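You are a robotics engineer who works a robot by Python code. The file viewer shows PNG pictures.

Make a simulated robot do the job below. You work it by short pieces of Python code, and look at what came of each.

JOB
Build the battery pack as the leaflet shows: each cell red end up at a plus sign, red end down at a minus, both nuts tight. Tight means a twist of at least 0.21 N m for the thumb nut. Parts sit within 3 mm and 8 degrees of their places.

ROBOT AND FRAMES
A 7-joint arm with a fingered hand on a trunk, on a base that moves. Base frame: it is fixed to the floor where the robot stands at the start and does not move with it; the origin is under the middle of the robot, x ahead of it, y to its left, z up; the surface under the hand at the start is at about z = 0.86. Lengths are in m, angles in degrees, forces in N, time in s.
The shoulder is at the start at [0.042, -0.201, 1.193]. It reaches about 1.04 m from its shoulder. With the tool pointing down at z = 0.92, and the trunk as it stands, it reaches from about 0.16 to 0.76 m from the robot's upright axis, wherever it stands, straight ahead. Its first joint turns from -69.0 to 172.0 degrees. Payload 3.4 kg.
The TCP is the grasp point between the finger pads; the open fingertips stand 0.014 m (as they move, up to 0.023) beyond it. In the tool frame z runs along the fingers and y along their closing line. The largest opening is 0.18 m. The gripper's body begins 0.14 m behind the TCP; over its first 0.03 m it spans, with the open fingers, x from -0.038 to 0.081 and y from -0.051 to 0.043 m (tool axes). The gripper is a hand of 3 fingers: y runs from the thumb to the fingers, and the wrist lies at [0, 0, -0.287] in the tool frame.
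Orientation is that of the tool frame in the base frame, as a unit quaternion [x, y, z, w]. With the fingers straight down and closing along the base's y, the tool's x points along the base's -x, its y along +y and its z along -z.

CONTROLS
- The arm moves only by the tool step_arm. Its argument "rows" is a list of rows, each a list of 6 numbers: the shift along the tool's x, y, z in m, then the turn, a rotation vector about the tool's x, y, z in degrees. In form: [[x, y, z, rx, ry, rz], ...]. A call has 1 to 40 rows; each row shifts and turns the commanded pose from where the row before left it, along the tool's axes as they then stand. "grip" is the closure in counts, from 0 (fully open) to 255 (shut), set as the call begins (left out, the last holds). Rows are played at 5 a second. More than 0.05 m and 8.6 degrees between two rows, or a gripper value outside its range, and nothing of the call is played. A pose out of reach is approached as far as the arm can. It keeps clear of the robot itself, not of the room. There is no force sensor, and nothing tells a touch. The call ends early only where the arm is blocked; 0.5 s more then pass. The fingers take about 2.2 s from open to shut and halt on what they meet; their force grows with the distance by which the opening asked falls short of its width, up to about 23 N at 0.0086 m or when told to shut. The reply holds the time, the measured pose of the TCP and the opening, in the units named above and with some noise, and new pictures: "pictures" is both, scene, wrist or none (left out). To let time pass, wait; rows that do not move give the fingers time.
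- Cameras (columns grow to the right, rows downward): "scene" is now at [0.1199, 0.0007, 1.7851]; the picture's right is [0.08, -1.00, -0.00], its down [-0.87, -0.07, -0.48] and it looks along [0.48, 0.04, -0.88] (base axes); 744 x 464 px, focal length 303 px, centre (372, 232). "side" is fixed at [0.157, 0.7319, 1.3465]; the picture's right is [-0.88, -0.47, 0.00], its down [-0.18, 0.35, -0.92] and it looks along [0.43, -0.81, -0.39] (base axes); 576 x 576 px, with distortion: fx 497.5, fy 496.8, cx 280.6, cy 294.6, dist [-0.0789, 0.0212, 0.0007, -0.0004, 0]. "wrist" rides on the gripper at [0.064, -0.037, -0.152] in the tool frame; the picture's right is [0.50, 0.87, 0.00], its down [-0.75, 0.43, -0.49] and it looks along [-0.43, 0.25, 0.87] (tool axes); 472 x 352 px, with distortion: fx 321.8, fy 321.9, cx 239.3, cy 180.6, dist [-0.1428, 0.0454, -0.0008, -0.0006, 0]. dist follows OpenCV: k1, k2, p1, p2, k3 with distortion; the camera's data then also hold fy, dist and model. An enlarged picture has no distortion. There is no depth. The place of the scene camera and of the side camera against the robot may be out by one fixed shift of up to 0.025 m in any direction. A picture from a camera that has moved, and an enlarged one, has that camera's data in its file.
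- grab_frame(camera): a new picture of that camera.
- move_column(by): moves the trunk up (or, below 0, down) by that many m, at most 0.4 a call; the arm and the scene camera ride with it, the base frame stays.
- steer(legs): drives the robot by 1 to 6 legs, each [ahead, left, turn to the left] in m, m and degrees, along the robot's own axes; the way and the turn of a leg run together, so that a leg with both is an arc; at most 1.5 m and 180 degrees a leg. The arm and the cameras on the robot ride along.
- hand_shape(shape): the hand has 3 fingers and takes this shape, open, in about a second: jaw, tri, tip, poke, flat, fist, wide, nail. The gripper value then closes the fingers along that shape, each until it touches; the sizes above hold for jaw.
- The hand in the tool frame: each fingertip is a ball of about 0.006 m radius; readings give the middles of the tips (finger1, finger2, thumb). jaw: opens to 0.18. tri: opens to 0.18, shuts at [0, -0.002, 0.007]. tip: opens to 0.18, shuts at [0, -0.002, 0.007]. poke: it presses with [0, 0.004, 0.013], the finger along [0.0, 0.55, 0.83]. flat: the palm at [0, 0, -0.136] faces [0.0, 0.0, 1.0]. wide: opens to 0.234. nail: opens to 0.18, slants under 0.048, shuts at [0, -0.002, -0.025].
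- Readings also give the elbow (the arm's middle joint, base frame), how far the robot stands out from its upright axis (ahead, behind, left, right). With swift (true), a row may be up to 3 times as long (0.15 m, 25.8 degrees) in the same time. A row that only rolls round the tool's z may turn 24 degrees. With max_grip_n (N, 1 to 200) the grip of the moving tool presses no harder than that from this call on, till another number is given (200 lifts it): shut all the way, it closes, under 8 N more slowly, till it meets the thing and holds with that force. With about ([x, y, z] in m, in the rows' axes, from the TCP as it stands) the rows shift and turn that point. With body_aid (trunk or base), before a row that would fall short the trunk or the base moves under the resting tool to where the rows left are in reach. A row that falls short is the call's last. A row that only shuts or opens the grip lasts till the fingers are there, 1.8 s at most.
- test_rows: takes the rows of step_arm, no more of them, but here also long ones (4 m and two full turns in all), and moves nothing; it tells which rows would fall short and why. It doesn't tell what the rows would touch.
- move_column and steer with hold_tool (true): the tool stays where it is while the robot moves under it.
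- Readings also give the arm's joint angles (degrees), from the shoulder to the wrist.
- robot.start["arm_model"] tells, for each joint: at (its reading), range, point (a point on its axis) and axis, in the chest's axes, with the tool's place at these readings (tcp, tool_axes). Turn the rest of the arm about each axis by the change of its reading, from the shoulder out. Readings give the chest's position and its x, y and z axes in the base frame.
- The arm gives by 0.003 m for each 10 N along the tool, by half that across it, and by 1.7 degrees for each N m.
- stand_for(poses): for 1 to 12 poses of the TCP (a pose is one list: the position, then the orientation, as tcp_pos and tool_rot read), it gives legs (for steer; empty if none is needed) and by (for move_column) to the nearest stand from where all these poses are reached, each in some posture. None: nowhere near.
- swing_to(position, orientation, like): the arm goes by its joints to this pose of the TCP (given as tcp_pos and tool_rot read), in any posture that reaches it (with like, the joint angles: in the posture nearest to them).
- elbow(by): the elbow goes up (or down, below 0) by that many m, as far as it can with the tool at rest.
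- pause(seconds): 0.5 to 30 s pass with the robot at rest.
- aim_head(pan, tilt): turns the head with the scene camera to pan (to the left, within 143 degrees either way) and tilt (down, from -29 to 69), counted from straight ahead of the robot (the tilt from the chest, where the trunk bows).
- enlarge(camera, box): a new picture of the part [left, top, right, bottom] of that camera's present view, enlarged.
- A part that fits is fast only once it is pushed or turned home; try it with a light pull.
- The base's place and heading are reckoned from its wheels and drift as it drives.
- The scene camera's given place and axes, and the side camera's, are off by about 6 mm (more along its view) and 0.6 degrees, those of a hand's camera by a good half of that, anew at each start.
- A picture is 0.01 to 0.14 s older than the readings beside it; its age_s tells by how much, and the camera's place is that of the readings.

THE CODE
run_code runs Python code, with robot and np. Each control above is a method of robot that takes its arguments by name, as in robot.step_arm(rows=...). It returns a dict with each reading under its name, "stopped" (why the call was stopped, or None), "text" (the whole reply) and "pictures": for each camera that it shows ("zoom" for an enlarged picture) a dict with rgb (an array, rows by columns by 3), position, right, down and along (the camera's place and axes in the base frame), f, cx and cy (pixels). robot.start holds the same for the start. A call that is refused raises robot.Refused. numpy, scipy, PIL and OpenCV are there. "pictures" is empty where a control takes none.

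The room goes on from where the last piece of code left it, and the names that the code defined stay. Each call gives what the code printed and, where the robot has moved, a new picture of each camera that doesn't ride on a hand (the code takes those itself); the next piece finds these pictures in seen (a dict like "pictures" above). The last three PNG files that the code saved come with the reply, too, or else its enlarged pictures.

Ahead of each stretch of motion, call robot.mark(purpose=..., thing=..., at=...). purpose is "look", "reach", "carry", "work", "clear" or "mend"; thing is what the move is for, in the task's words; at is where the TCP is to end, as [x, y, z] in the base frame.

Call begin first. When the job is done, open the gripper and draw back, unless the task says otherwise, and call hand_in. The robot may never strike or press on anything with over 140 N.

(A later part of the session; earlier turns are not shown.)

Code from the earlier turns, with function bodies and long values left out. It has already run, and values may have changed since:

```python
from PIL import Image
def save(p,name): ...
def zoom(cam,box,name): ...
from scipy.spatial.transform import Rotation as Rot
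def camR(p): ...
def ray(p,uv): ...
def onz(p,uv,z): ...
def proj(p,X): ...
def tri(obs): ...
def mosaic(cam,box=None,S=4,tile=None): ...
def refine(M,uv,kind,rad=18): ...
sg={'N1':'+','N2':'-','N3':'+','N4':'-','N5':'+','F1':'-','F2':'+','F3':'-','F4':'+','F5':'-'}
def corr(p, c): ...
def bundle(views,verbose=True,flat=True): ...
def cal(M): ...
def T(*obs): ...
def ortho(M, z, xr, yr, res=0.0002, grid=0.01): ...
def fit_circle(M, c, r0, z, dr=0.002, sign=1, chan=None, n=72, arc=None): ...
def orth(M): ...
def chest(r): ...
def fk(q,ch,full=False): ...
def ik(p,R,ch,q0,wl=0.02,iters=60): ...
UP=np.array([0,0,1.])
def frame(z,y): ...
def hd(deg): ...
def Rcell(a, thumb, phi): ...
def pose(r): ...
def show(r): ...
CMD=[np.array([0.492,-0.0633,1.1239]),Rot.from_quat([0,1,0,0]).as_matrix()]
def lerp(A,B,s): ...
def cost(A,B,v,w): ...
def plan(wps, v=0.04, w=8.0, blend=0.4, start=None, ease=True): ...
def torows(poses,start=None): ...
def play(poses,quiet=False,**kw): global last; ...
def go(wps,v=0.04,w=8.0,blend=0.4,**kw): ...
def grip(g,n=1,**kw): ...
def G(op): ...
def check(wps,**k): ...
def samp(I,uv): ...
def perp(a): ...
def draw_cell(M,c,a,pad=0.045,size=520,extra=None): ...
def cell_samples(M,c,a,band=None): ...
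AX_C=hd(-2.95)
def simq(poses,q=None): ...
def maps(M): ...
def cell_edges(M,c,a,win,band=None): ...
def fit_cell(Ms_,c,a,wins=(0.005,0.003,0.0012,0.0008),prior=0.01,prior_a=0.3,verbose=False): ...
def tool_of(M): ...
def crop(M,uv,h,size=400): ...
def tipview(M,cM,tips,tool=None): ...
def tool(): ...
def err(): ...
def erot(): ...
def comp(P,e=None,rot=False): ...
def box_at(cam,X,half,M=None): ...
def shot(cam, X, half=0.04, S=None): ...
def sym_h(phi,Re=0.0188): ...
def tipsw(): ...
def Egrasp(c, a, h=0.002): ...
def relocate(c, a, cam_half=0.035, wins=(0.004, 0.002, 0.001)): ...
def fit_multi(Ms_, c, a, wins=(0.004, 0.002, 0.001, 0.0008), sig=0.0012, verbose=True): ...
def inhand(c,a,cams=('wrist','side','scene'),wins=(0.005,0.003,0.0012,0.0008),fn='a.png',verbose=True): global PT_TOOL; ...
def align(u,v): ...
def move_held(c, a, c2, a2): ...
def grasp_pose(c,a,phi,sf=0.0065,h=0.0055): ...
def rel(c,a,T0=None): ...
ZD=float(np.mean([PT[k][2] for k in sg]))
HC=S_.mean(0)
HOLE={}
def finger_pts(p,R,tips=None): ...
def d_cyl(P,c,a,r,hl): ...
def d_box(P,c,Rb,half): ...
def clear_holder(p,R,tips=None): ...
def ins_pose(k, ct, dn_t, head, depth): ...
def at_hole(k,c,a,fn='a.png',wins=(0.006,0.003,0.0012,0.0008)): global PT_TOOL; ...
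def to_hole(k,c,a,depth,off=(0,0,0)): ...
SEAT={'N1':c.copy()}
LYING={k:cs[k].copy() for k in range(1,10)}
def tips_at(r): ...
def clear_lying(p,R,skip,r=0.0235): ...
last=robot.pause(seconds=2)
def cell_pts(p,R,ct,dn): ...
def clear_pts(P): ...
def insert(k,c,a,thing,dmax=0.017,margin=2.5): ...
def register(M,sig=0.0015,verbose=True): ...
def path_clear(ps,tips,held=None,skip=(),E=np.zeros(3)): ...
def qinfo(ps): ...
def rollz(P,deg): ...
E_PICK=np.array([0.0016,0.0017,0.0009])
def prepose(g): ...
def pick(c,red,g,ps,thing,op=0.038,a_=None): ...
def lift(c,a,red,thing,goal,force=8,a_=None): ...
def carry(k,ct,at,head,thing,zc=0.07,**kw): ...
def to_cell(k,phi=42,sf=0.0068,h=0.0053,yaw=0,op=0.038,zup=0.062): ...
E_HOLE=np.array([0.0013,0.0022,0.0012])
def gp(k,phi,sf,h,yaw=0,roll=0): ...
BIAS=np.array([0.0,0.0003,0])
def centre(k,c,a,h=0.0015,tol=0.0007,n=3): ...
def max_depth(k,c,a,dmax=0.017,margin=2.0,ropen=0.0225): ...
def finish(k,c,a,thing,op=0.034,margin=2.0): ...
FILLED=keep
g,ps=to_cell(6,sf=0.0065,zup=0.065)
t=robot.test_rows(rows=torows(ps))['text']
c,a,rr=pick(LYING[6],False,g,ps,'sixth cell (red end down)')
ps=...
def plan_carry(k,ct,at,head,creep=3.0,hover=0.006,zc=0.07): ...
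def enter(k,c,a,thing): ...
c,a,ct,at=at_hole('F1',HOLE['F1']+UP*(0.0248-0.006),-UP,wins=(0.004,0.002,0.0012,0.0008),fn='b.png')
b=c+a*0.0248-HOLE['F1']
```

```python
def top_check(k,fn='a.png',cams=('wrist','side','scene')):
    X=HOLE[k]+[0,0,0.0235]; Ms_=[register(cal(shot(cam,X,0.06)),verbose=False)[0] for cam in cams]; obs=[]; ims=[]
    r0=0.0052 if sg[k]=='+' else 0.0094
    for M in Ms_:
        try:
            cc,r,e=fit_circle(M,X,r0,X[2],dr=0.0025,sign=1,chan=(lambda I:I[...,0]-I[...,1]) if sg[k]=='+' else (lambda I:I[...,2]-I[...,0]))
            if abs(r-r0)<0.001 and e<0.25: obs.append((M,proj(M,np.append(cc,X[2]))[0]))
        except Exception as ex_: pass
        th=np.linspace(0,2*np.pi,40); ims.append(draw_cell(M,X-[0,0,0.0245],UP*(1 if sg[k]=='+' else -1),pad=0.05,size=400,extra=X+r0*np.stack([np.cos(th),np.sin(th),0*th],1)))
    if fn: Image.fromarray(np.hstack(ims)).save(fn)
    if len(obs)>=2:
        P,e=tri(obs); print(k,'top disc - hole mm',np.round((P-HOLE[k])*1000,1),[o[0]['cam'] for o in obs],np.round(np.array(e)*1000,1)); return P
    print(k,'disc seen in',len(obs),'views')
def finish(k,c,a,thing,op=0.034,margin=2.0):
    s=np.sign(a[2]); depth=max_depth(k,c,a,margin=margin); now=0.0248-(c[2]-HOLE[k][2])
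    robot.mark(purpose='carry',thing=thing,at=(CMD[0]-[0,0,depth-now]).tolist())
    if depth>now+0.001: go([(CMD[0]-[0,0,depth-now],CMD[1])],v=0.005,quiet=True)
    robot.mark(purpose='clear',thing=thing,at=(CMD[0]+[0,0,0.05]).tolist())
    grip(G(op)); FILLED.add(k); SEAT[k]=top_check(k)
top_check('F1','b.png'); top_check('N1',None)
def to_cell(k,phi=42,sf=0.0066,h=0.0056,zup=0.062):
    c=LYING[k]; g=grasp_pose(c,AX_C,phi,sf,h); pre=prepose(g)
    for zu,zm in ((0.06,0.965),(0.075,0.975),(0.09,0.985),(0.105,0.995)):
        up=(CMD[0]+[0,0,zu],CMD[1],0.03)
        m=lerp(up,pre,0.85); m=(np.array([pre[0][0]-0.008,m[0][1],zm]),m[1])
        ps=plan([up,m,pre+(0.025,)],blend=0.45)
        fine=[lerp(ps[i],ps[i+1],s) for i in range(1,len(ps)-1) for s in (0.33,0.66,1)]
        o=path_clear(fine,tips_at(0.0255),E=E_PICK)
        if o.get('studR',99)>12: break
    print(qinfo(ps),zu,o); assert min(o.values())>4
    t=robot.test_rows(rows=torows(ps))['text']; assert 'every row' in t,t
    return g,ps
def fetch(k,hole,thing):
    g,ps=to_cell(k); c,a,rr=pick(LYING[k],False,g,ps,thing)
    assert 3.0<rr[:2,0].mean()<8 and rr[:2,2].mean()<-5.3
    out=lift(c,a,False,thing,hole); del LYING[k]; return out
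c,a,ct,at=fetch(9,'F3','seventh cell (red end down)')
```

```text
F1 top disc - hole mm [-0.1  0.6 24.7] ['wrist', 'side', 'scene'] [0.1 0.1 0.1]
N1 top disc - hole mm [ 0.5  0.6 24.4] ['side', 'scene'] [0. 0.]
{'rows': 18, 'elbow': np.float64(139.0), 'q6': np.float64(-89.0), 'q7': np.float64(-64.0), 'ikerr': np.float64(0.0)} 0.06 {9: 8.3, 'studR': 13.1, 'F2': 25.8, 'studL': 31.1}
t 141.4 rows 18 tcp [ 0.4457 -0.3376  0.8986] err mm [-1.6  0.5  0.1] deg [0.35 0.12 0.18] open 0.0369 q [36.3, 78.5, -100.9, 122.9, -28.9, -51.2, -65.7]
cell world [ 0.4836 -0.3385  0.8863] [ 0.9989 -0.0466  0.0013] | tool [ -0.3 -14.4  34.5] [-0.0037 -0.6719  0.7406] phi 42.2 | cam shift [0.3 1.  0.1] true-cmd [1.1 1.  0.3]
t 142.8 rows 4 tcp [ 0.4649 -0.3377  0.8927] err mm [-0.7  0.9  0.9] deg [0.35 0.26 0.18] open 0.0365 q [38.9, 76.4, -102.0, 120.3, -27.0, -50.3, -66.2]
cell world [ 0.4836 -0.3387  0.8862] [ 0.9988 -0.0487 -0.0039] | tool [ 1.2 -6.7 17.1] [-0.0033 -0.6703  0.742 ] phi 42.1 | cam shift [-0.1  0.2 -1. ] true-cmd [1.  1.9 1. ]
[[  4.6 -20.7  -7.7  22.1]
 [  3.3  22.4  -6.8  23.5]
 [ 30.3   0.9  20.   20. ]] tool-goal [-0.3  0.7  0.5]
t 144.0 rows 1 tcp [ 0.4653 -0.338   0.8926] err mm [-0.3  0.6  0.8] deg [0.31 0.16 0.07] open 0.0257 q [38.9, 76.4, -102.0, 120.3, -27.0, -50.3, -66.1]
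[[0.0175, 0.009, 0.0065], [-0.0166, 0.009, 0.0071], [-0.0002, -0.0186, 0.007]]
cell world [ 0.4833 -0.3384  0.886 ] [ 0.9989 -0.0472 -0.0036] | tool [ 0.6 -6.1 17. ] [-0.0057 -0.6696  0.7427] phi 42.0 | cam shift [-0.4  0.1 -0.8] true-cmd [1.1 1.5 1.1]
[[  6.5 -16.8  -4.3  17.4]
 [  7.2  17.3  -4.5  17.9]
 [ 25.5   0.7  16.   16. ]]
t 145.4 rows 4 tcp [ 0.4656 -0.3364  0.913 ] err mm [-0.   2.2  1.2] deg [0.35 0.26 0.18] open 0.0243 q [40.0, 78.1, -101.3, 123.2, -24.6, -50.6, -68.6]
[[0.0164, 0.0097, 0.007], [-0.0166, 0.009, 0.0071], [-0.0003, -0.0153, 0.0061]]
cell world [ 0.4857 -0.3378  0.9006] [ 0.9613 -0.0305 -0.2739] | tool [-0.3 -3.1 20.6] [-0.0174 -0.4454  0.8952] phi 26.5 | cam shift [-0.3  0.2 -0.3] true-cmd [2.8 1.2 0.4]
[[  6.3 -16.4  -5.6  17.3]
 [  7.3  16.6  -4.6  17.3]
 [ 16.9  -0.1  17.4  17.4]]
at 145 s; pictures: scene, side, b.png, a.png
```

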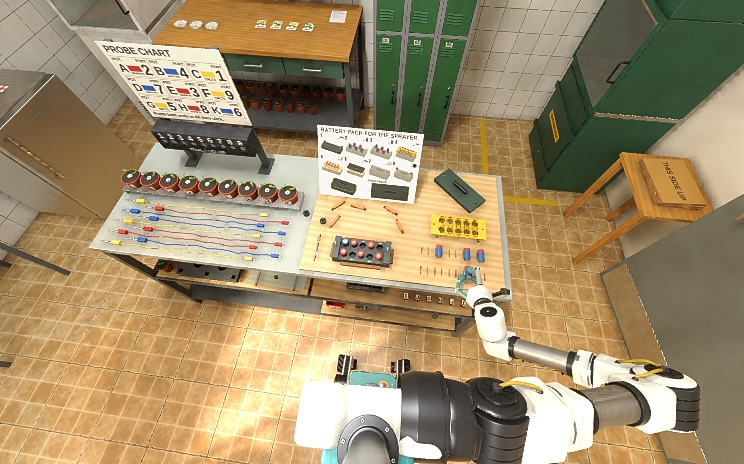

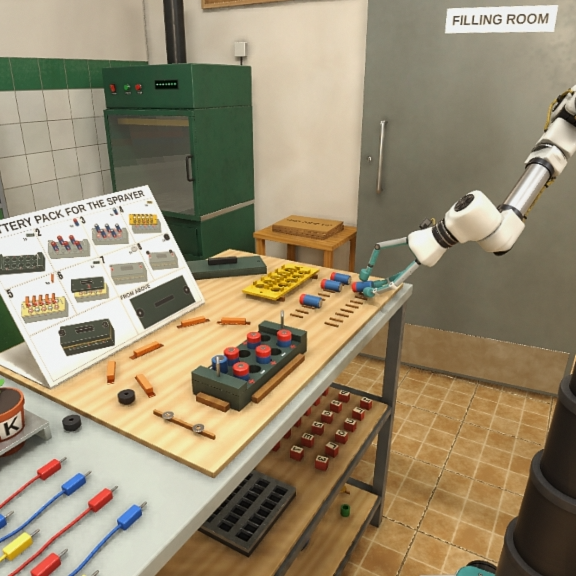

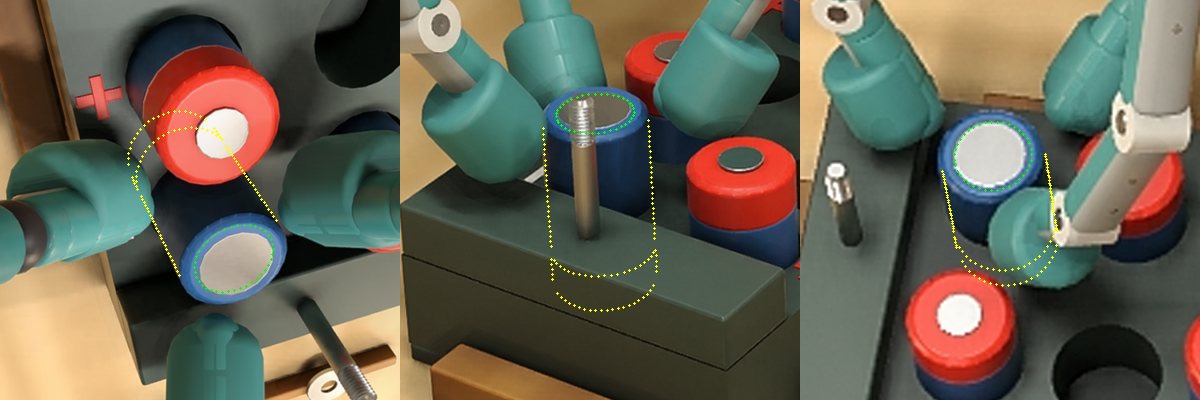

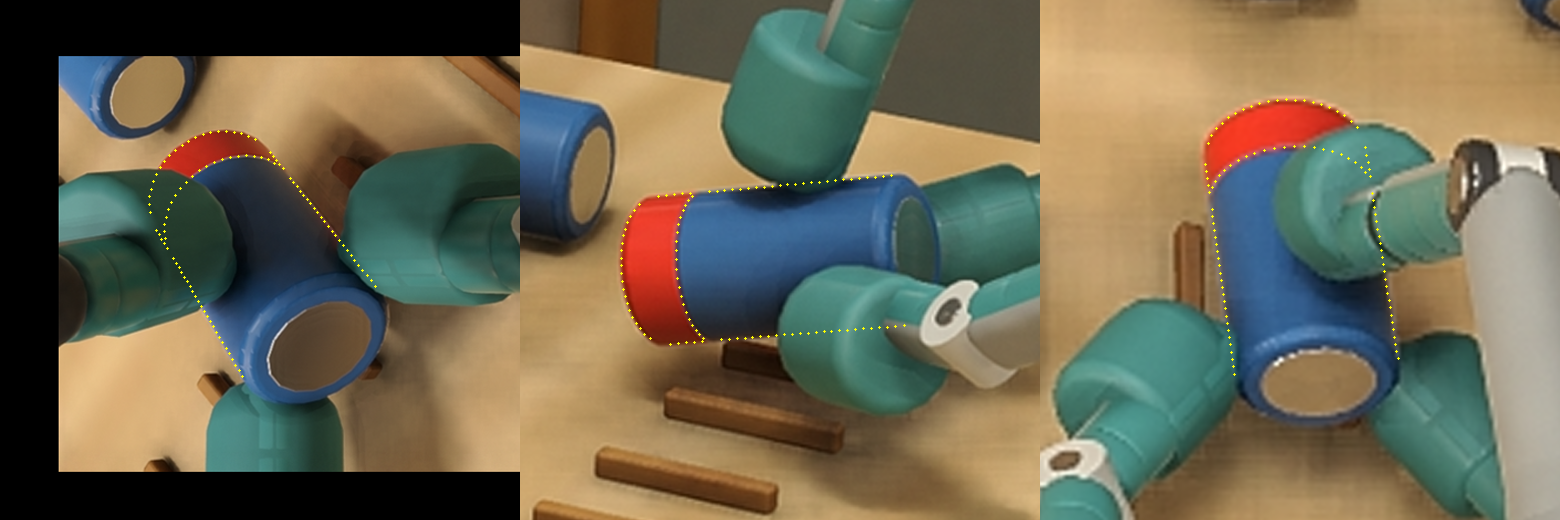

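```python
E_HOLE=np.array([0.0015,0.0021,0.0014])
def enter(k,c,a,thing):
    s=np.sign(a[2]); off=lambda c,a:c-a*s*0.0248-HOLE[k]-BIAS
    b=off(c,a)
    if np.hypot(b[0],b[1])>0.0012 or abs(a[2])<np.cos(np.radians(1.5)):
        c,a=centre(k,c,a,h=0.002,n=1); b=off(c,a); assert np.hypot(b[0],b[1])<0.003 and b[2]>-0.001
    h=min(max(0.001,b[2]-0.0005),0.002)
    P=to_hole(k,c,a,-h,BIAS); P=(P[0]+np.append(b[:2],0)*0.2,P[1])
    go([P+(0.003,),(P[0]-[0,0,h+0.0055],P[1],0.003)],blend=0.1,quiet=True); print(last['fingertips'])
    c,a,ct,at=at_hole(k,HOLE[k]+UP*(0.0248-0.005),UP*s,wins=(0.004,0.002,0.0012,0.0008),fn='b.png'); b=off(c,a)
    if b[2]>-0.003 or abs(a[2])<np.cos(np.radians(2.5)): print('NOT IN'); return c,a,False
    finish(k,c,a,thing); return c,a,True
c,a,ct,at=carry('F3',ct,at,316,'seventh cell (red end down)')
c,a,ok=enter('F3',c,a,'seventh cell (red end down)')
```

```text
{'rows': 17, 'elbow': np.float64(139.0), 'q6': np.float64(-90.0), 'q7': np.float64(-82.0), 'ikerr': np.float64(0.0)} z1 1.005 clear {'deck': 5.8, 'F4': 7.6, 'F2': 8.1, 'studR': 14.3}
t 149.4 rows 17 tcp [0.5712 0.0655 0.9539] err mm [1.1 0.  0.1] deg [ 0.12 -0.08  0.07] open 0.0238 q [68.0, 11.8, -76.9, 70.1, 90.0, -87.3, -81.0]
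[[0.0153, 0.0094, 0.0072], [-0.0164, 0.01, 0.0077], [-0.0003, -0.0134, 0.0064]]
   wrist signs ['N1', 'N4', 'F1', 'F2'] shift [-1.7  1.   1.1] res [0.9 1.4 0.4 5.2]
   scene signs ['N1', 'N2', 'N3', 'N4', 'N5', 'F5'] shift [0.  0.1 0.2] res [0.2 0.4 0.1 0.2 0.2 1. ]
   wrist {'b': (15, 0.23), 'band': (11, 0.83), 'er': (11, 1.82), 'r': (2, 0.27)}
   side {'b': (21, 0.6), 'band': (19, 0.19), 'er': (15, 1.37), 'r': (1, 8.68)}
   scene {'b': (38, 0.44), 'band': (6, 0.9), 'er': (10, 1.2)}
bottom - hole mm [ 0.9 -0.   5.3] tilt deg [ 0.  -0.1] | tool [-0.2 -1.8 21.3] phi 23.5 true-cmd [2.8 1.8 0.6] red down
[[0.0153, 0.0094, 0.0072], [-0.0164, 0.01, 0.0077], [-0.0003, -0.0134, 0.0064]]
   wrist signs ['N1', 'N4', 'F1', 'F2', 'F4'] shift [-1.   1.1  0.1] res [1.3 0.5 1.1 1.3 1. ]
   scene signs ['N1', 'N2', 'N3', 'N4', 'N5', 'F5'] shift [ 0.1  0.2 -0.1] res [0.1 0.  0.3 0.1 0.4 0.4]
   wrist {'b': (22, 0.39), 'band': (5, 3.94), 'er': (7, 2.77)}
   side {'b': (23, 0.97), 'band': (4, 8.91), 'er': (18, 0.97), 'r': (2, 0.31)}
   scene {'b': (40, 0.54), 'band': (4, 1.12), 'er': (7, 0.92)}
bottom - hole mm [-0.9 -0.3 -2. ] tilt deg [0.3 0.6] | tool [-0.2 -1.  18.6] phi 23.2 true-cmd [1.3 1.3 1.3] red down
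NOT IN
at 151 s; pictures: scene, side, c.png, b.png
```

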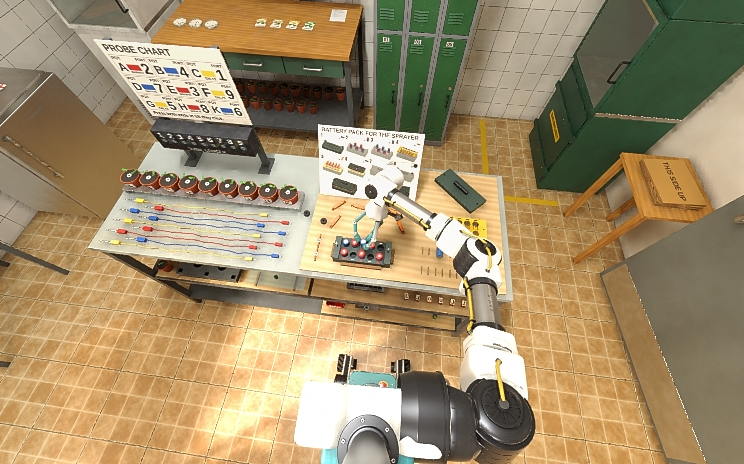

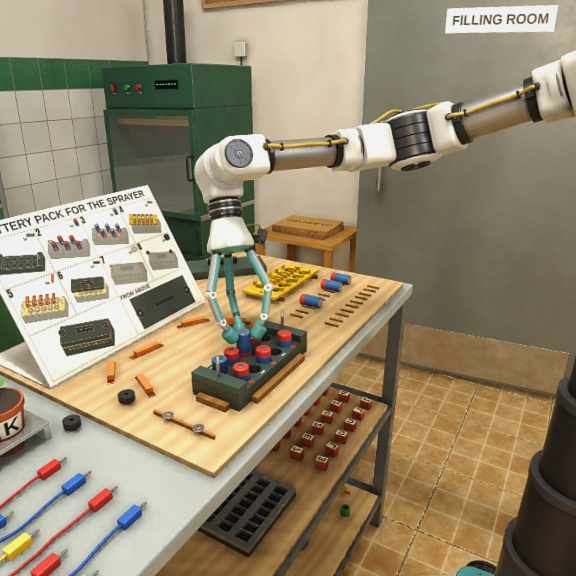

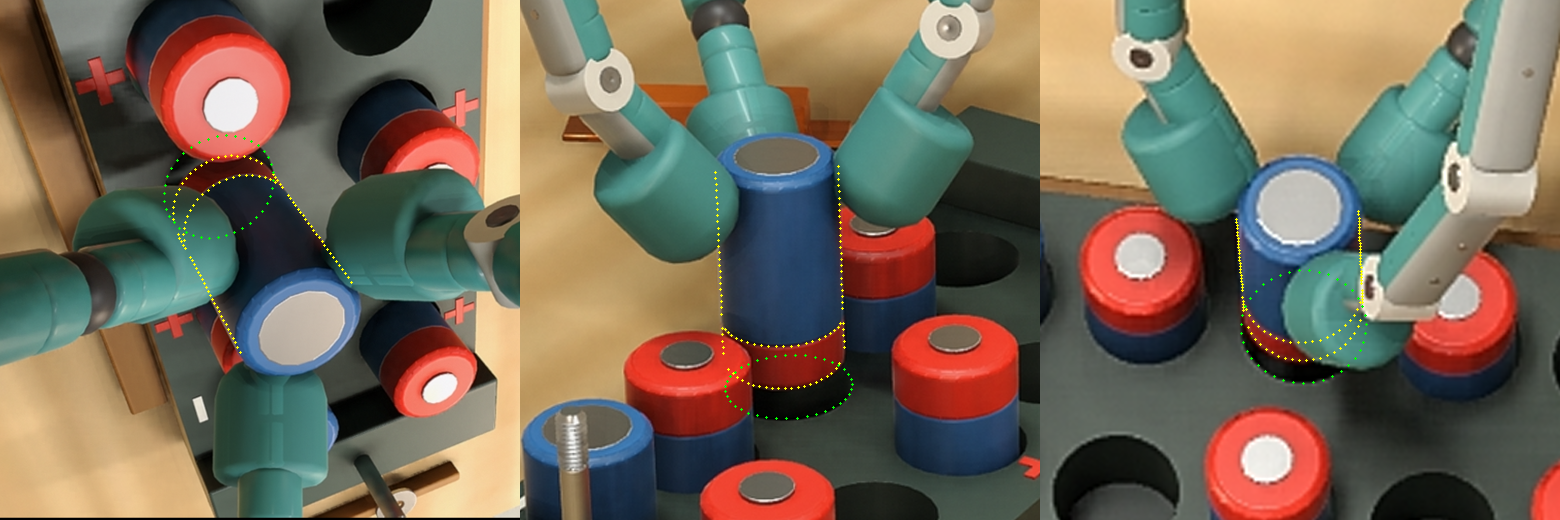

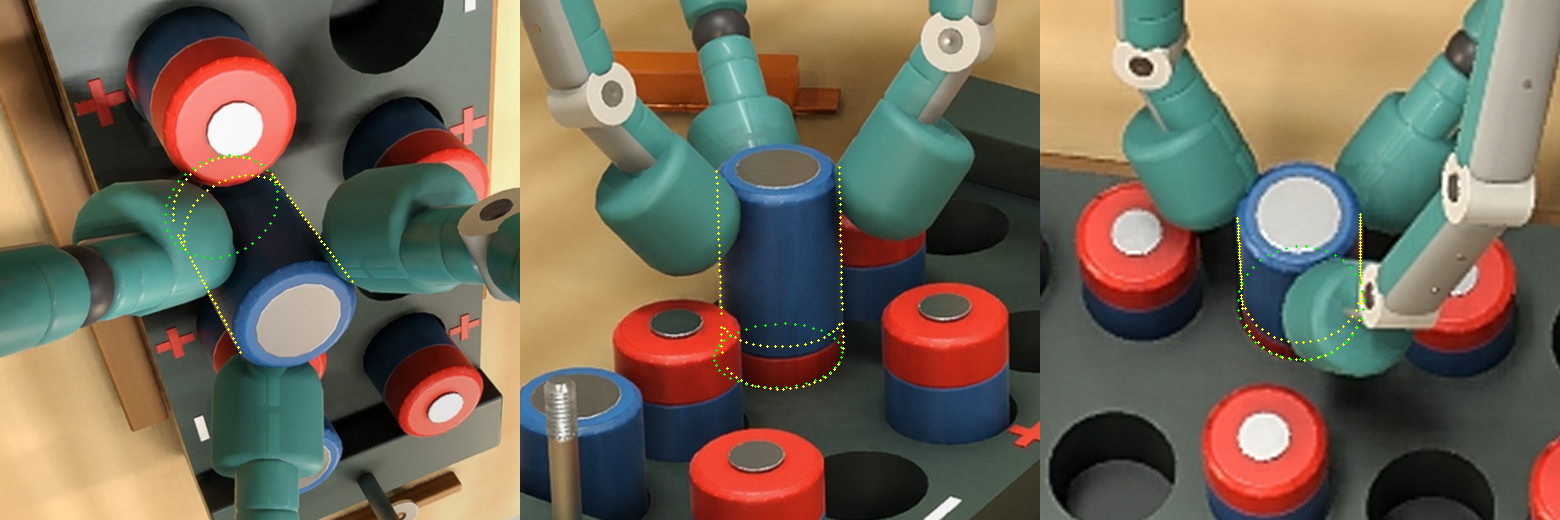

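```python
_ce=cell_edges
def cell_edges(M,c,a,win,band=None):
    E,ppm=_ce(M,c,a,win)
    if abs(a[2])>0.95 and np.linalg.norm(c[:2]-HC)<0.11:
        S=cell_samples(M,c,a); E=[e for e in E if S[e[0]][0][2]>ZD+(0.0005 if e[4] in('er','eb') else 0.0)]
    return E,ppm
c,a,ct,at=at_hole('F3',HOLE['F3']+UP*(0.0248-0.005),-UP,wins=(0.004,0.002,0.0012,0.0008),fn=None)
assert c[2]-HOLE['F3'][2]<0.0248-0.0035
finish('F3',c,a,'seventh cell (red end down)')
assert SEAT['F3'] is not None and abs(SEAT['F3'][2]-ZD-0.0245)<0.001
c,a,ct,at=fetch(2,'F5','eighth cell (red end down)')
for head in (205,355,365):
    try: ps,ct2,at2=plan_carry('F5',ct,at,head); print(robot.test_rows(rows=torows(ps))['text'][:200],clear_holder(*ins_pose('F5',ct2,at2*np.sign(at2[2]),head,0.011),tips_at(0.0225)))
    except AssertionError: pass
```

```text
wrist signs ['N1', 'N4', 'F1', 'F2', 'F4'] shift [-1.   1.   0.1] res [1.3 0.5 1.  1.3 0.9]
   scene signs ['N1', 'N2', 'N3', 'N4', 'N5', 'F5'] shift [ 0.1  0.2 -0.1] res [0.1 0.  0.3 0.1 0.3 0.4]
   wrist {'b': (22, 0.48), 'band': (3, 1.08)}
   side {'b': (18, 1.0), 'band': (16, 0.29), 'r': (2, 0.52)}
   scene {'b': (38, 0.52), 'band': (4, 0.76)}
bottom - hole mm [-0.6 -0.5 -4.7] tilt deg [1.  0.1] | tool [-0.3 -2.  21.1] phi 24.1 true-cmd [1.4 1.2 1.3] red down
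depth 10.5 {'F2': np.float64(2.6), 'F4': np.float64(6.9), 'N3': np.float64(14.0)} {'F2': np.float64(2.3), 'F4': np.float64(6.5), 'N3': np.float64(11.7)}
t 152.7 rows 1 tcp [0.5692 0.0678 0.9391] err mm [-0.2  2.1  2. ] deg [ 0.07 -0.23  0.  ] open 0.0345 q [66.9, 11.5, -77.3, 69.2, 89.2, -86.2, -81.8]
F3 top disc - hole mm [ 0.5  0.6 24.6] ['wrist', 'side', 'scene'] [0.  0.1 0.1]
{'rows': 14, 'elbow': np.float64(128.0), 'q6': np.float64(-89.0), 'q7': np.float64(-73.0), 'ikerr': np.float64(0.0)} 0.06 {2: 8.3, 'studR': 16.4, 'F4': 33.6, 'F3': 40.3}
t 156.1 rows 14 tcp [ 0.5376 -0.2316  0.901 ] err mm [0.  0.9 2.2] deg [-0.01  0.27  0.19] open 0.0384 q [50.3, 59.4, -106.4, 118.7, -12.9, -62.9, -73.5]
cell world [ 0.574  -0.2327  0.8863] [ 0.9988 -0.0487  0.0027] | tool [ -1.2 -12.8  35.7] [ 0.     -0.6726  0.74  ] phi 42.3 | cam shift [ 0.8 -0.4  0.2] true-cmd [1.3 0.3 1.9]
t 157.3 rows 4 tcp [ 0.5536 -0.2326  0.8931] err mm [-2.1 -0.   1.8] deg [-0.08  0.2   0.16] open 0.0387 q [50.8, 57.7, -105.7, 115.5, -11.6, -61.0, -73.9]
cell world [ 0.5741 -0.2329  0.8862] [ 0.9987 -0.0519  0.0007] | tool [ 0.4 -6.3 16.9] [ 0.0019 -0.6712  0.7413] phi 42.2 | cam shift [-0.4 -0.2 -0.9] true-cmd [1.6 0.9 1.5]
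[[  4.9 -21.   -6.7  22. ]
 [  4.9  21.9  -6.9  23. ]
 [ 30.3   0.5  21.3  21.3]] tool-goal [0.2 0.  0.1]
t 158.7 rows 1 tcp [ 0.5539 -0.233   0.8928] err mm [-1.8 -0.4  1.5] deg [-0.09 -0.01  0.16] open 0.0275 q [50.7, 57.7, -105.7, 115.4, -11.7, -61.1, -73.8]
[[0.0153, 0.0086, 0.0063], [-0.0166, 0.01, 0.0064], [-0.0002, -0.0177, 0.0067]]
cell world [ 0.5738 -0.2333  0.8862] [ 0.9991 -0.0415 -0.0009] | tool [ 0.2 -6.1 16.4] [-0.0093 -0.6687  0.7435] phi 42.0 | cam shift [-0.3 -0.5 -0.8] true-cmd [1.9 0.2 1.3]
[[  7.  -15.   -4.2  15.5]
 [  6.4  16.9  -5.3  17.8]
 [ 25.    0.4  15.1  15.1]]
t 160.1 rows 4 tcp [ 0.5555 -0.2315  0.9119] err mm [-0.2  1.1  0.6] deg [0.06 0.2  0.23] open 0.0267 q [52.0, 59.0, -105.1, 118.3, -9.8, -62.2, -75.6]
[[0.0143, 0.0088, 0.008], [-0.0166, 0.0091, 0.0068], [0.0002, -0.0147, 0.0053]]
cell world [ 0.5741 -0.2327  0.9018] [ 0.9723 -0.0559 -0.2267] | tool [-0.4 -3.9 20. ] [ 0.0093 -0.4851  0.8744] phi 29.0 | cam shift [-0.7  1.1 -0.2] true-cmd [0.9 0.2 1.1]
[[  7.9 -14.9  -5.2  15.8]
 [  6.5  16.   -4.9  16.8]
 [ 16.9  -0.7  16.6  16.6]]
{'rows': 24, 'elbow': np.float64(131.0), 'q6': np.float64(-100.0), 'q7': np.float64(42.0), 'ikerr': np.float64(0.0)} z1 1.035 clear {'deck': 5.8, 'shR': 7.7, 'F4': 8.1, 'studR': 9.3}
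every row is in reach
fingertips at the last pose, as now bent (base frame): [[0.56, 0.02, 0.953], [0.573, -0.009, 0.953], [0.546, -0.003, 0.944]] {'N5': np.float64(0.8), 'F4': np.float64(1.6), 'shR': np.float64(3.7)}
{'rows': 15, 'elbow': np.float64(130.0), 'q6': np.float64(-99.0), 'q7': np.float64(-127.0), 'ikerr': np.float64(0.0)} z1 1.035 clear {'deck': 5.8, 'shR': 7.7, 'F4': 8.1, 'studR': 10.9}
every row is in reach
fingertips at the last pose, as now bent (base frame): [[0.556, -0.012, 0.953], [0.559, 0.02, 0.953], [0.579, 0.001, 0.944]] {'F4': np.float64(2.5), 'studR': np.float64(5.4), 'deck': np.float64(11.4)}
{'rows': 14, 'elbow': np.float64(126.0), 'q6': np.float64(-101.0), 'q7': np.float64(-137.0), 'ikerr': np.float64(0.0)} z1 0.975 clear {'deck': 5.8, 'shR': 7.7, 'F4': 8.1, 'studR': 13.8}
every row is in reach
fingertips at the last pose, as now bent (base frame): [[0.558, -0.012, 0.953], [0.556, 0.019, 0.953], [0.579, 0.005, 0.944]] {'F4': np.float64(3.8), 'studR': np.float64(10.4), 'deck': np.float64(11.4)}
at 160 s; pictures: scene, side, a.png
```

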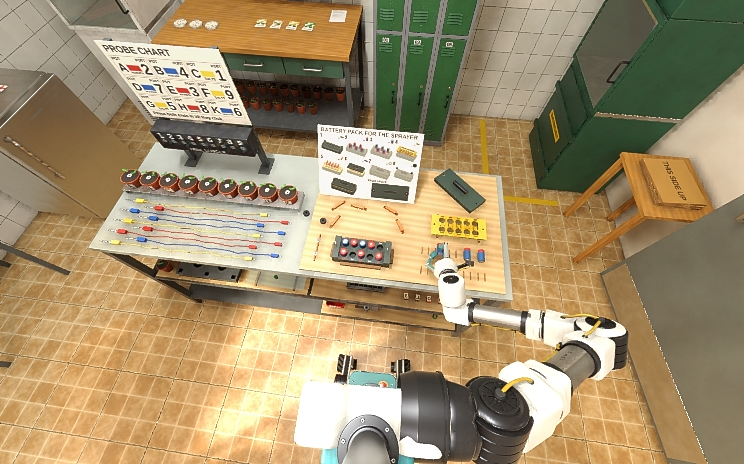

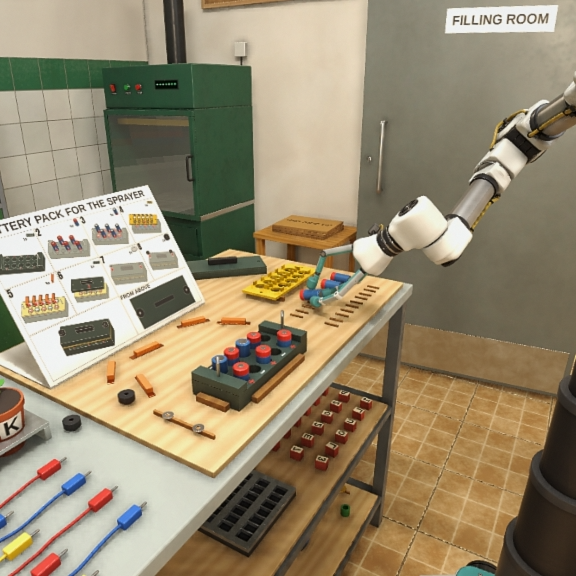

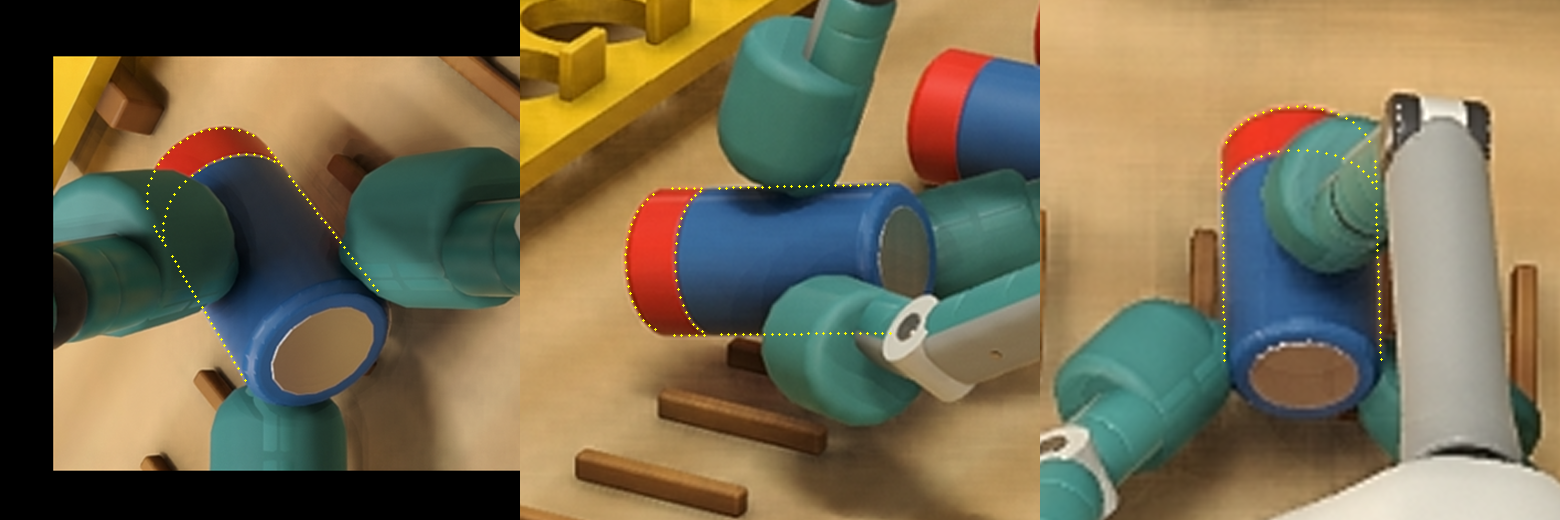

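```python
c,a,ct,at=carry('F5',ct,at,365,'eighth cell (red end down)')
c,a,ok=enter('F5',c,a,'eighth cell (red end down)')
```

```text
{'rows': 14, 'elbow': np.float64(126.0), 'q6': np.float64(-101.0), 'q7': np.float64(-137.0), 'ikerr': np.float64(0.0)} z1 0.975 clear {'deck': 5.8, 'shR': 7.7, 'F4': 8.1, 'studR': 13.8}
t 163.4 rows 14 tcp [0.569  0.001  0.9556] err mm [ 0.7 -0.8  2.2] deg [0.2  0.07 0.25] open 0.0256 q [76.3, 3.6, -90.7, 52.5, 98.5, -98.5, -135.4]
[[0.0143, 0.0088, 0.008], [-0.0173, 0.0106, 0.007], [0.0003, -0.0151, 0.0057]]
   wrist signs ['F5'] shift [-0.8 -0.2  0.3] res [0.]
   scene signs ['N1', 'N2', 'N3', 'N4', 'N5'] shift [0.  0.2 0.1] res [0.2 0.3 0.1 0.3 0.3]
   wrist {'b': (24, 0.56), 'band': (11, 2.14), 'er': (15, 0.49), 'r': (2, 0.49)}
   side {'b': (34, 0.31), 'band': (19, 0.12), 'er': (15, 1.06), 'r': (8, 0.4)}
   scene {'b': (48, 1.04), 'band': (15, 0.18), 'er': (18, 1.82)}
bottom - hole mm [ 0.7 -3.1  8.5] tilt deg [0.8 0.1] | tool [-0.3 -3.6 21.1] phi 26.8 true-cmd [ 1.6 -1.   4.4] red down
   wrist signs ['F5'] shift [-1.2  0.7  0.9] res [0.1]
   scene signs ['N1', 'N2', 'N3', 'N4', 'N5'] shift [-0.   0.3 -0.1] res [0.2 0.3 0.1 0.2 0.2]
   wrist {'b': (31, 0.77), 'band': (10, 1.03), 'er': (15, 0.86), 'r': (1, 1.38)}
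   side {'b': (32, 0.29), 'band': (13, 0.15), 'er': (15, 1.06), 'r': (6, 0.36)}
   scene {'b': (48, 0.65), 'band': (15, 0.42), 'er': (19, 2.64)}
bottom - hole mm [-1.2  2.8  0.9] tilt deg [ 0.3 -1.2] | tool [-0.6 -3.1 21.9] phi 27.5 true-cmd [1.2 1.7 3.7] red down
[[0.0143, 0.0088, 0.008], [-0.0173, 0.0106, 0.007], [0.0004, -0.0157, 0.0055]]
   wrist signs ['F3'] shift [-1.4 -0.5  0.4] res [0.1]
   scene signs ['N1', 'N2', 'N3', 'N4', 'N5'] shift [ 0.1  0.1 -0. ] res [0.4 0.2 0.3 0.3 0.4]
   wrist {'b': (31, 0.48), 'band': (8, 0.52)}
   side {'b': (29, 0.22), 'band': (13, 0.1), 'r': (1, 0.01)}
   scene {'b': (48, 1.15), 'band': (12, 0.23)}
bottom - hole mm [ 0.3  0.4 -6.6] tilt deg [-0.2  0.9] | tool [-0.1 -3.2 20.7] phi 27.1 true-cmd [1.1 1.4 1.7] red down
depth 13.0 {'F4': np.float64(3.0), 'shR': np.float64(9.1), 'studR': np.float64(13.0)} {'F4': np.float64(2.2), 'deck': np.float64(9.0), 'shR': np.float64(10.0)}
t 168.6 rows 1 tcp [0.5691 0.004  0.9349] err mm [-0.3  1.7  1. ] deg [0.16 0.12 0.31] open 0.0334 q [74.2, 0.7, -90.2, 45.8, 97.7, -98.2, -139.8]
F5 top disc - hole mm [-0.2  0.7 24.1] ['wrist', 'scene'] [0.3 0.3]
at 169 s; pictures: scene, side, c.png, b.png, a.png
```

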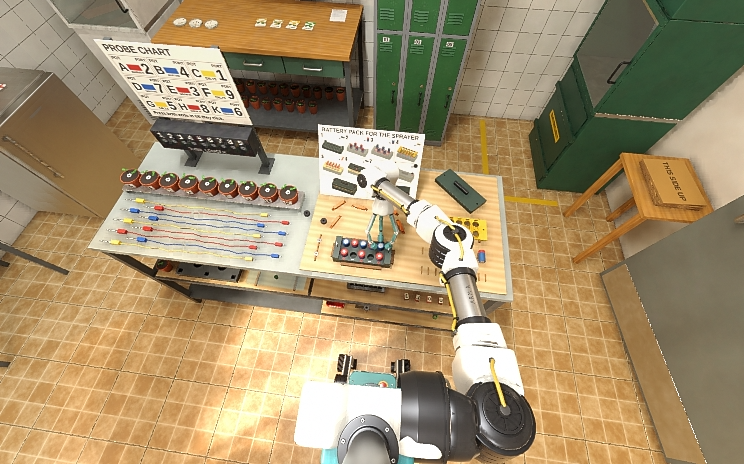

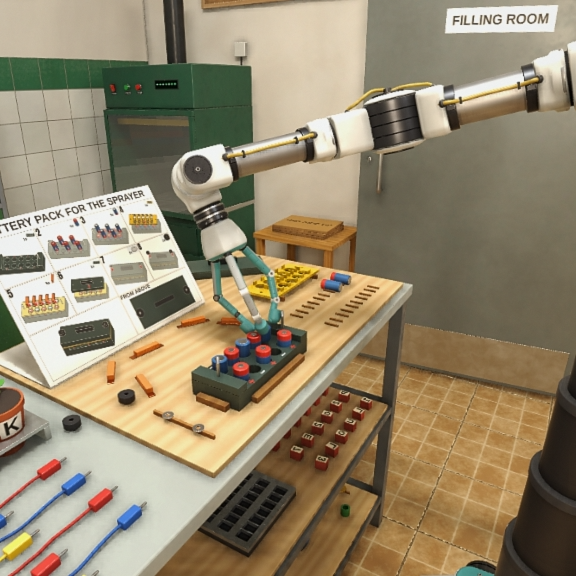

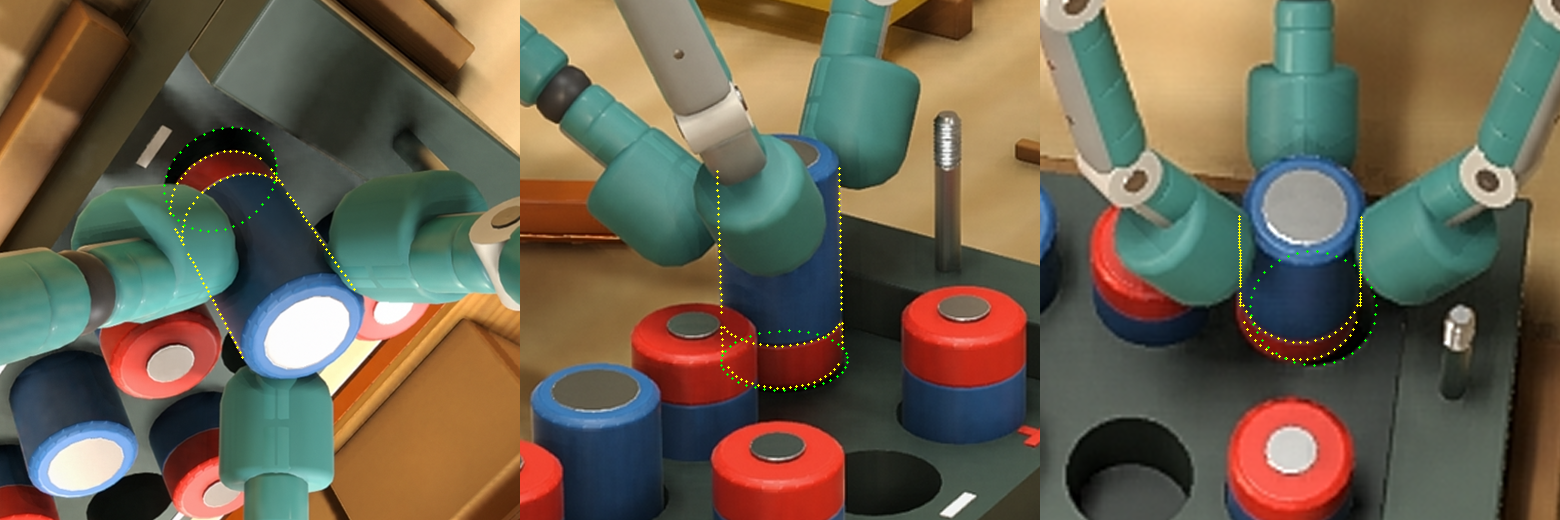

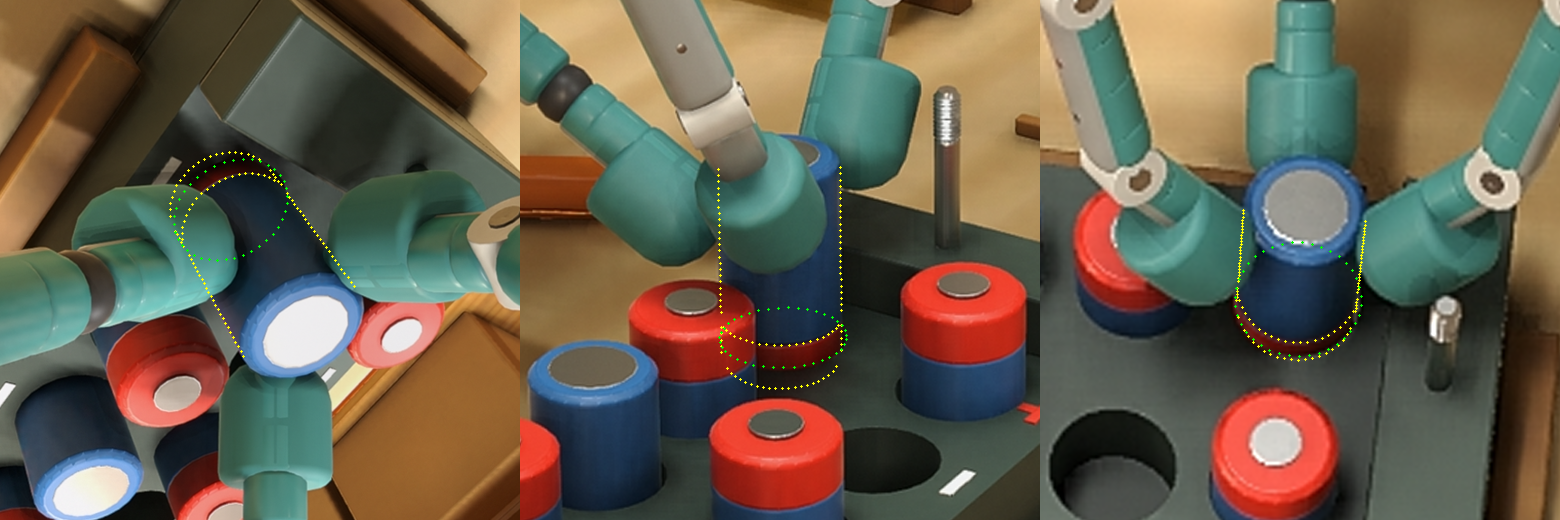

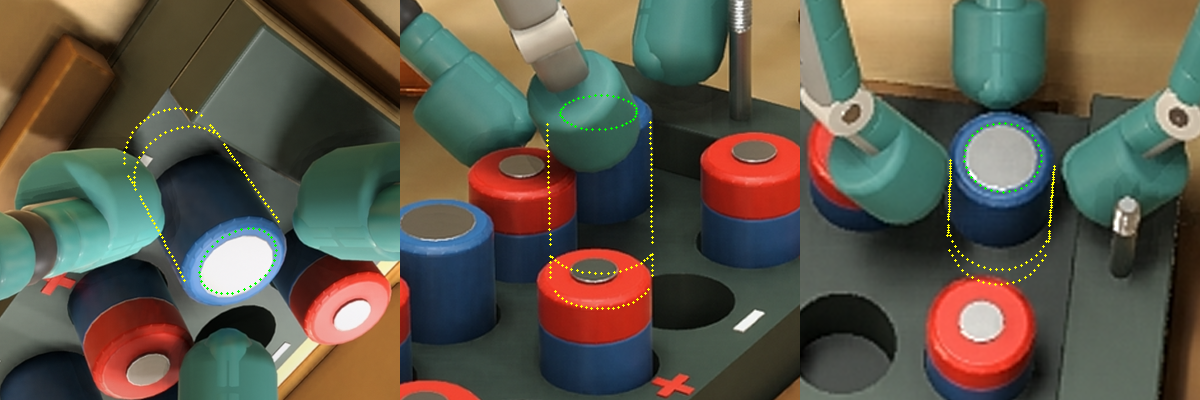

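```python
c,a,ct,at=fetch(4,'N2','ninth cell (red end down)')
for head in (205,215,222):
    try: ps,ct2,at2=plan_carry('N2',ct,at,head); print(robot.test_rows(rows=torows(ps))['text'][:30],clear_holder(*ins_pose('N2',ct2,at2*np.sign(at2[2]),head,0.011),tips_at(0.0225)))
    except AssertionError: pass
```

```text
{'rows': 14, 'elbow': np.float64(128.0), 'q6': np.float64(-100.0), 'q7': np.float64(-71.0), 'ikerr': np.float64(0.0)} 0.06 {4: 8.3, 5: 17.8, 'studR': 20.7, 'F5': 32.3}
t 172.6 rows 14 tcp [ 0.5333 -0.3416  0.8988] err mm [1.3 0.6 0.1] deg [0.31 0.16 0.07] open 0.0382 q [46.1, 72.2, -101.5, 114.7, -17.6, -46.5, -71.6]
cell world [ 0.5684 -0.3425  0.8863] [ 0.9988 -0.0484  0.0003] | tool [  0.3 -13.6  33.8] [-0.0036 -0.6734  0.7393] phi 42.3 | cam shift [-0.2  1.   0.1] true-cmd [2.3 1.7 0.3]
t 173.6 rows 4 tcp [ 0.549  -0.3413  0.8933] err mm [-0.6  1.9  1.3] deg [0.21 0.27 0.11] open 0.0384 q [46.7, 70.3, -101.0, 111.9, -16.3, -45.4, -72.3]
cell world [ 0.5685 -0.3427  0.8862] [ 0.9987 -0.0511 -0.0028] | tool [ 0.8 -7.  17.4] [-0.0018 -0.6696  0.7427] phi 42.0 | cam shift [-0.2 -0.3 -0.7] true-cmd [1.4 2.1 0.7]
[[  4.2 -21.   -7.2  22.2]
 [  4.1  22.7  -7.5  23.9]
 [ 29.5   0.3  21.1  21.1]] tool-goal [-0.6  0.4  0.1]
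t 175.0 rows 1 tcp [ 0.5488 -0.3419  0.8925] err mm [-0.8  1.3  0.5] deg [ 0.34 -0.02 -0.  ] open 0.0268 q [46.6, 70.3, -101.0, 111.7, -16.4, -45.4, -72.1]
[[0.0164, 0.0093, 0.0067], [-0.0162, 0.009, 0.0069], [0.0001, -0.0171, 0.0059]]
cell world [ 0.5679 -0.3428  0.8861] [ 0.9992 -0.0397 -0.0018] | tool [ 0.7 -6.1 16.5] [-0.0138 -0.6691  0.7431] phi 42.0 | cam shift [ 0.  -0.3 -0.6] true-cmd [2.  1.9 0.6]
[[  6.7 -15.4  -5.   16.2]
 [  7.5  17.2  -4.7  17.8]
 [ 24.    0.5  15.3  15.3]]
t 176.2 rows 4 tcp [ 0.5489 -0.3425  0.9128] err mm [-0.7  0.7  0.8] deg [0.5  0.33 0.06] open 0.0242 q [48.1, 72.1, -100.7, 114.9, -13.6, -46.2, -74.8]
[[0.0159, 0.0095, 0.0069], [-0.0162, 0.009, 0.0069], [0.0008, -0.0153, 0.0061]]
cell world [ 0.5679 -0.343   0.9013] [ 0.9739 -0.0406 -0.2234] | tool [-0.2 -3.6 20.3] [-0.0095 -0.4902  0.8716] phi 29.4 | cam shift [-0.   0.   0.7] true-cmd [0.8 0.9 0.2]
[[  6.2 -15.9  -4.9  16.6]
 [  6.7  16.2  -4.3  16.8]
 [ 17.8  -1.   17.2  17.2]]
{'rows': 24, 'elbow': np.float64(132.0), 'q6': np.float64(-103.0), 'q7': np.float64(50.0), 'ikerr': np.float64(0.0)} z1 1.005 clear {'deck': 5.8, 'N3': 7.6, 'N1': 8.1, 'studR': 15.3}
every row is in reach
fingerti {'N1': np.float64(2.2), 'N3': np.float64(8.1), 'deck': np.float64(11.4)}
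{'rows': 23, 'elbow': np.float64(132.0), 'q6': np.float64(-98.0), 'q7': np.float64(41.0), 'ikerr': np.float64(0.0)} z1 1.005 clear {'deck': 5.8, 'N3': 7.6, 'N1': 8.1, 'studR': 15.0}
every row is in reach
fingerti {'N1': np.float64(2.7), 'N3': np.float64(7.8), 'deck': np.float64(11.4)}
{'rows': 22, 'elbow': np.float64(132.0), 'q6': np.float64(-95.0), 'q7': np.float64(35.0), 'ikerr': np.float64(0.0)} z1 1.005 clear {'deck': 5.8, 'N3': 7.6, 'N1': 8.1, 'studR': 14.8}
every row is in reach
fingerti {'N1': np.float64(3.6), 'N3': np.float64(4.9), 'F2': np.float64(10.1)}
at 176 s; pictures: scene, side, a.png
```

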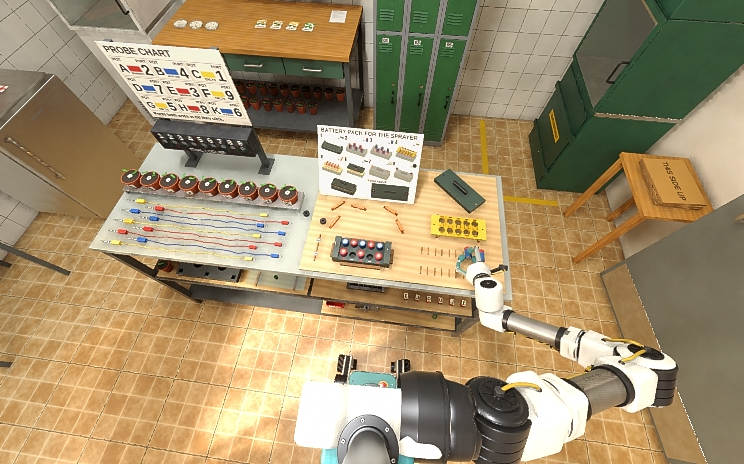

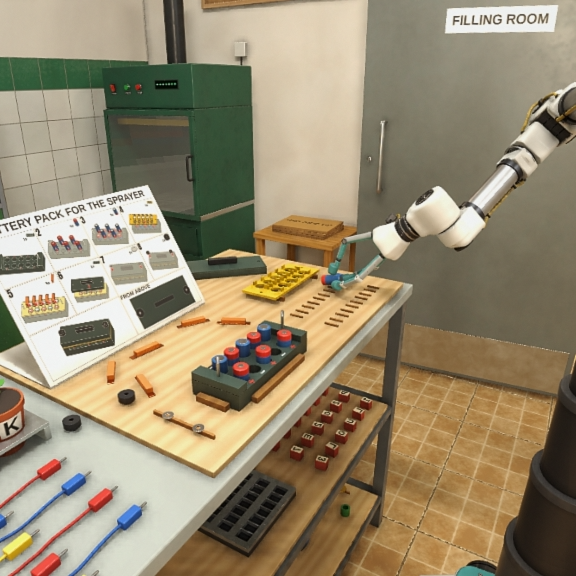

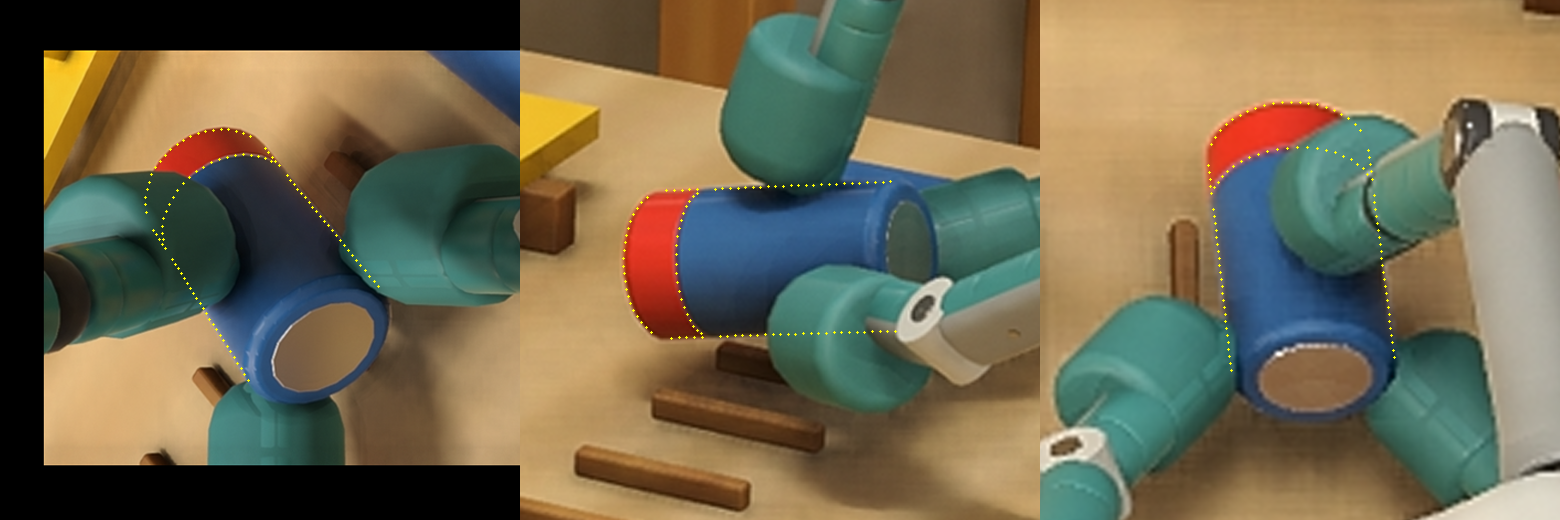

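```python
c,a,ct,at=carry('N2',ct,at,218,'ninth cell (red end down)')
```

```text
{'rows': 23, 'elbow': np.float64(132.0), 'q6': np.float64(-97.0), 'q7': np.float64(39.0), 'ikerr': np.float64(0.0)} z1 1.005 clear {'deck': 5.8, 'N3': 7.6, 'N1': 8.1, 'studR': 14.9}
t 181.2 rows 23 tcp [0.5187 0.1027 0.9568] err mm [0.6 0.9 3.3] deg [0.47 0.19 0.05] open 0.0239 q [39.4, 18.2, -68.6, 113.6, 29.0, -86.4, 38.5]
[[0.0158, 0.0096, 0.0069], [-0.0161, 0.0102, 0.0073], [0.0008, -0.0153, 0.0061]]
   wrist signs ['N1', 'N2', 'N3'] shift [ 0.4 -0.4 -1.1] res [0.4 0.6 0.4]
   scene signs ['N1'] shift [-0.   0.1  0. ] res [0.]
   wrist {'b': (35, 2.24), 'band': (12, 0.88), 'er': (16, 0.5), 'r': (2, 1.02)}
   side {'b': (11, 0.53), 'band': (20, 0.9), 'er': (15, 1.44), 'r': (3, 0.86)}
   scene {'b': (13, 1.32), 'band': (8, 0.39), 'er': (11, 0.69)}
bottom - hole mm [2.3 0.9 8.2] tilt deg [-0.4  3.2] | tool [-0.4 -2.7 21. ] phi 24.9 true-cmd [3.7 1.6 3.4] red down
at 181 s; pictures: scene, side, c.png
```

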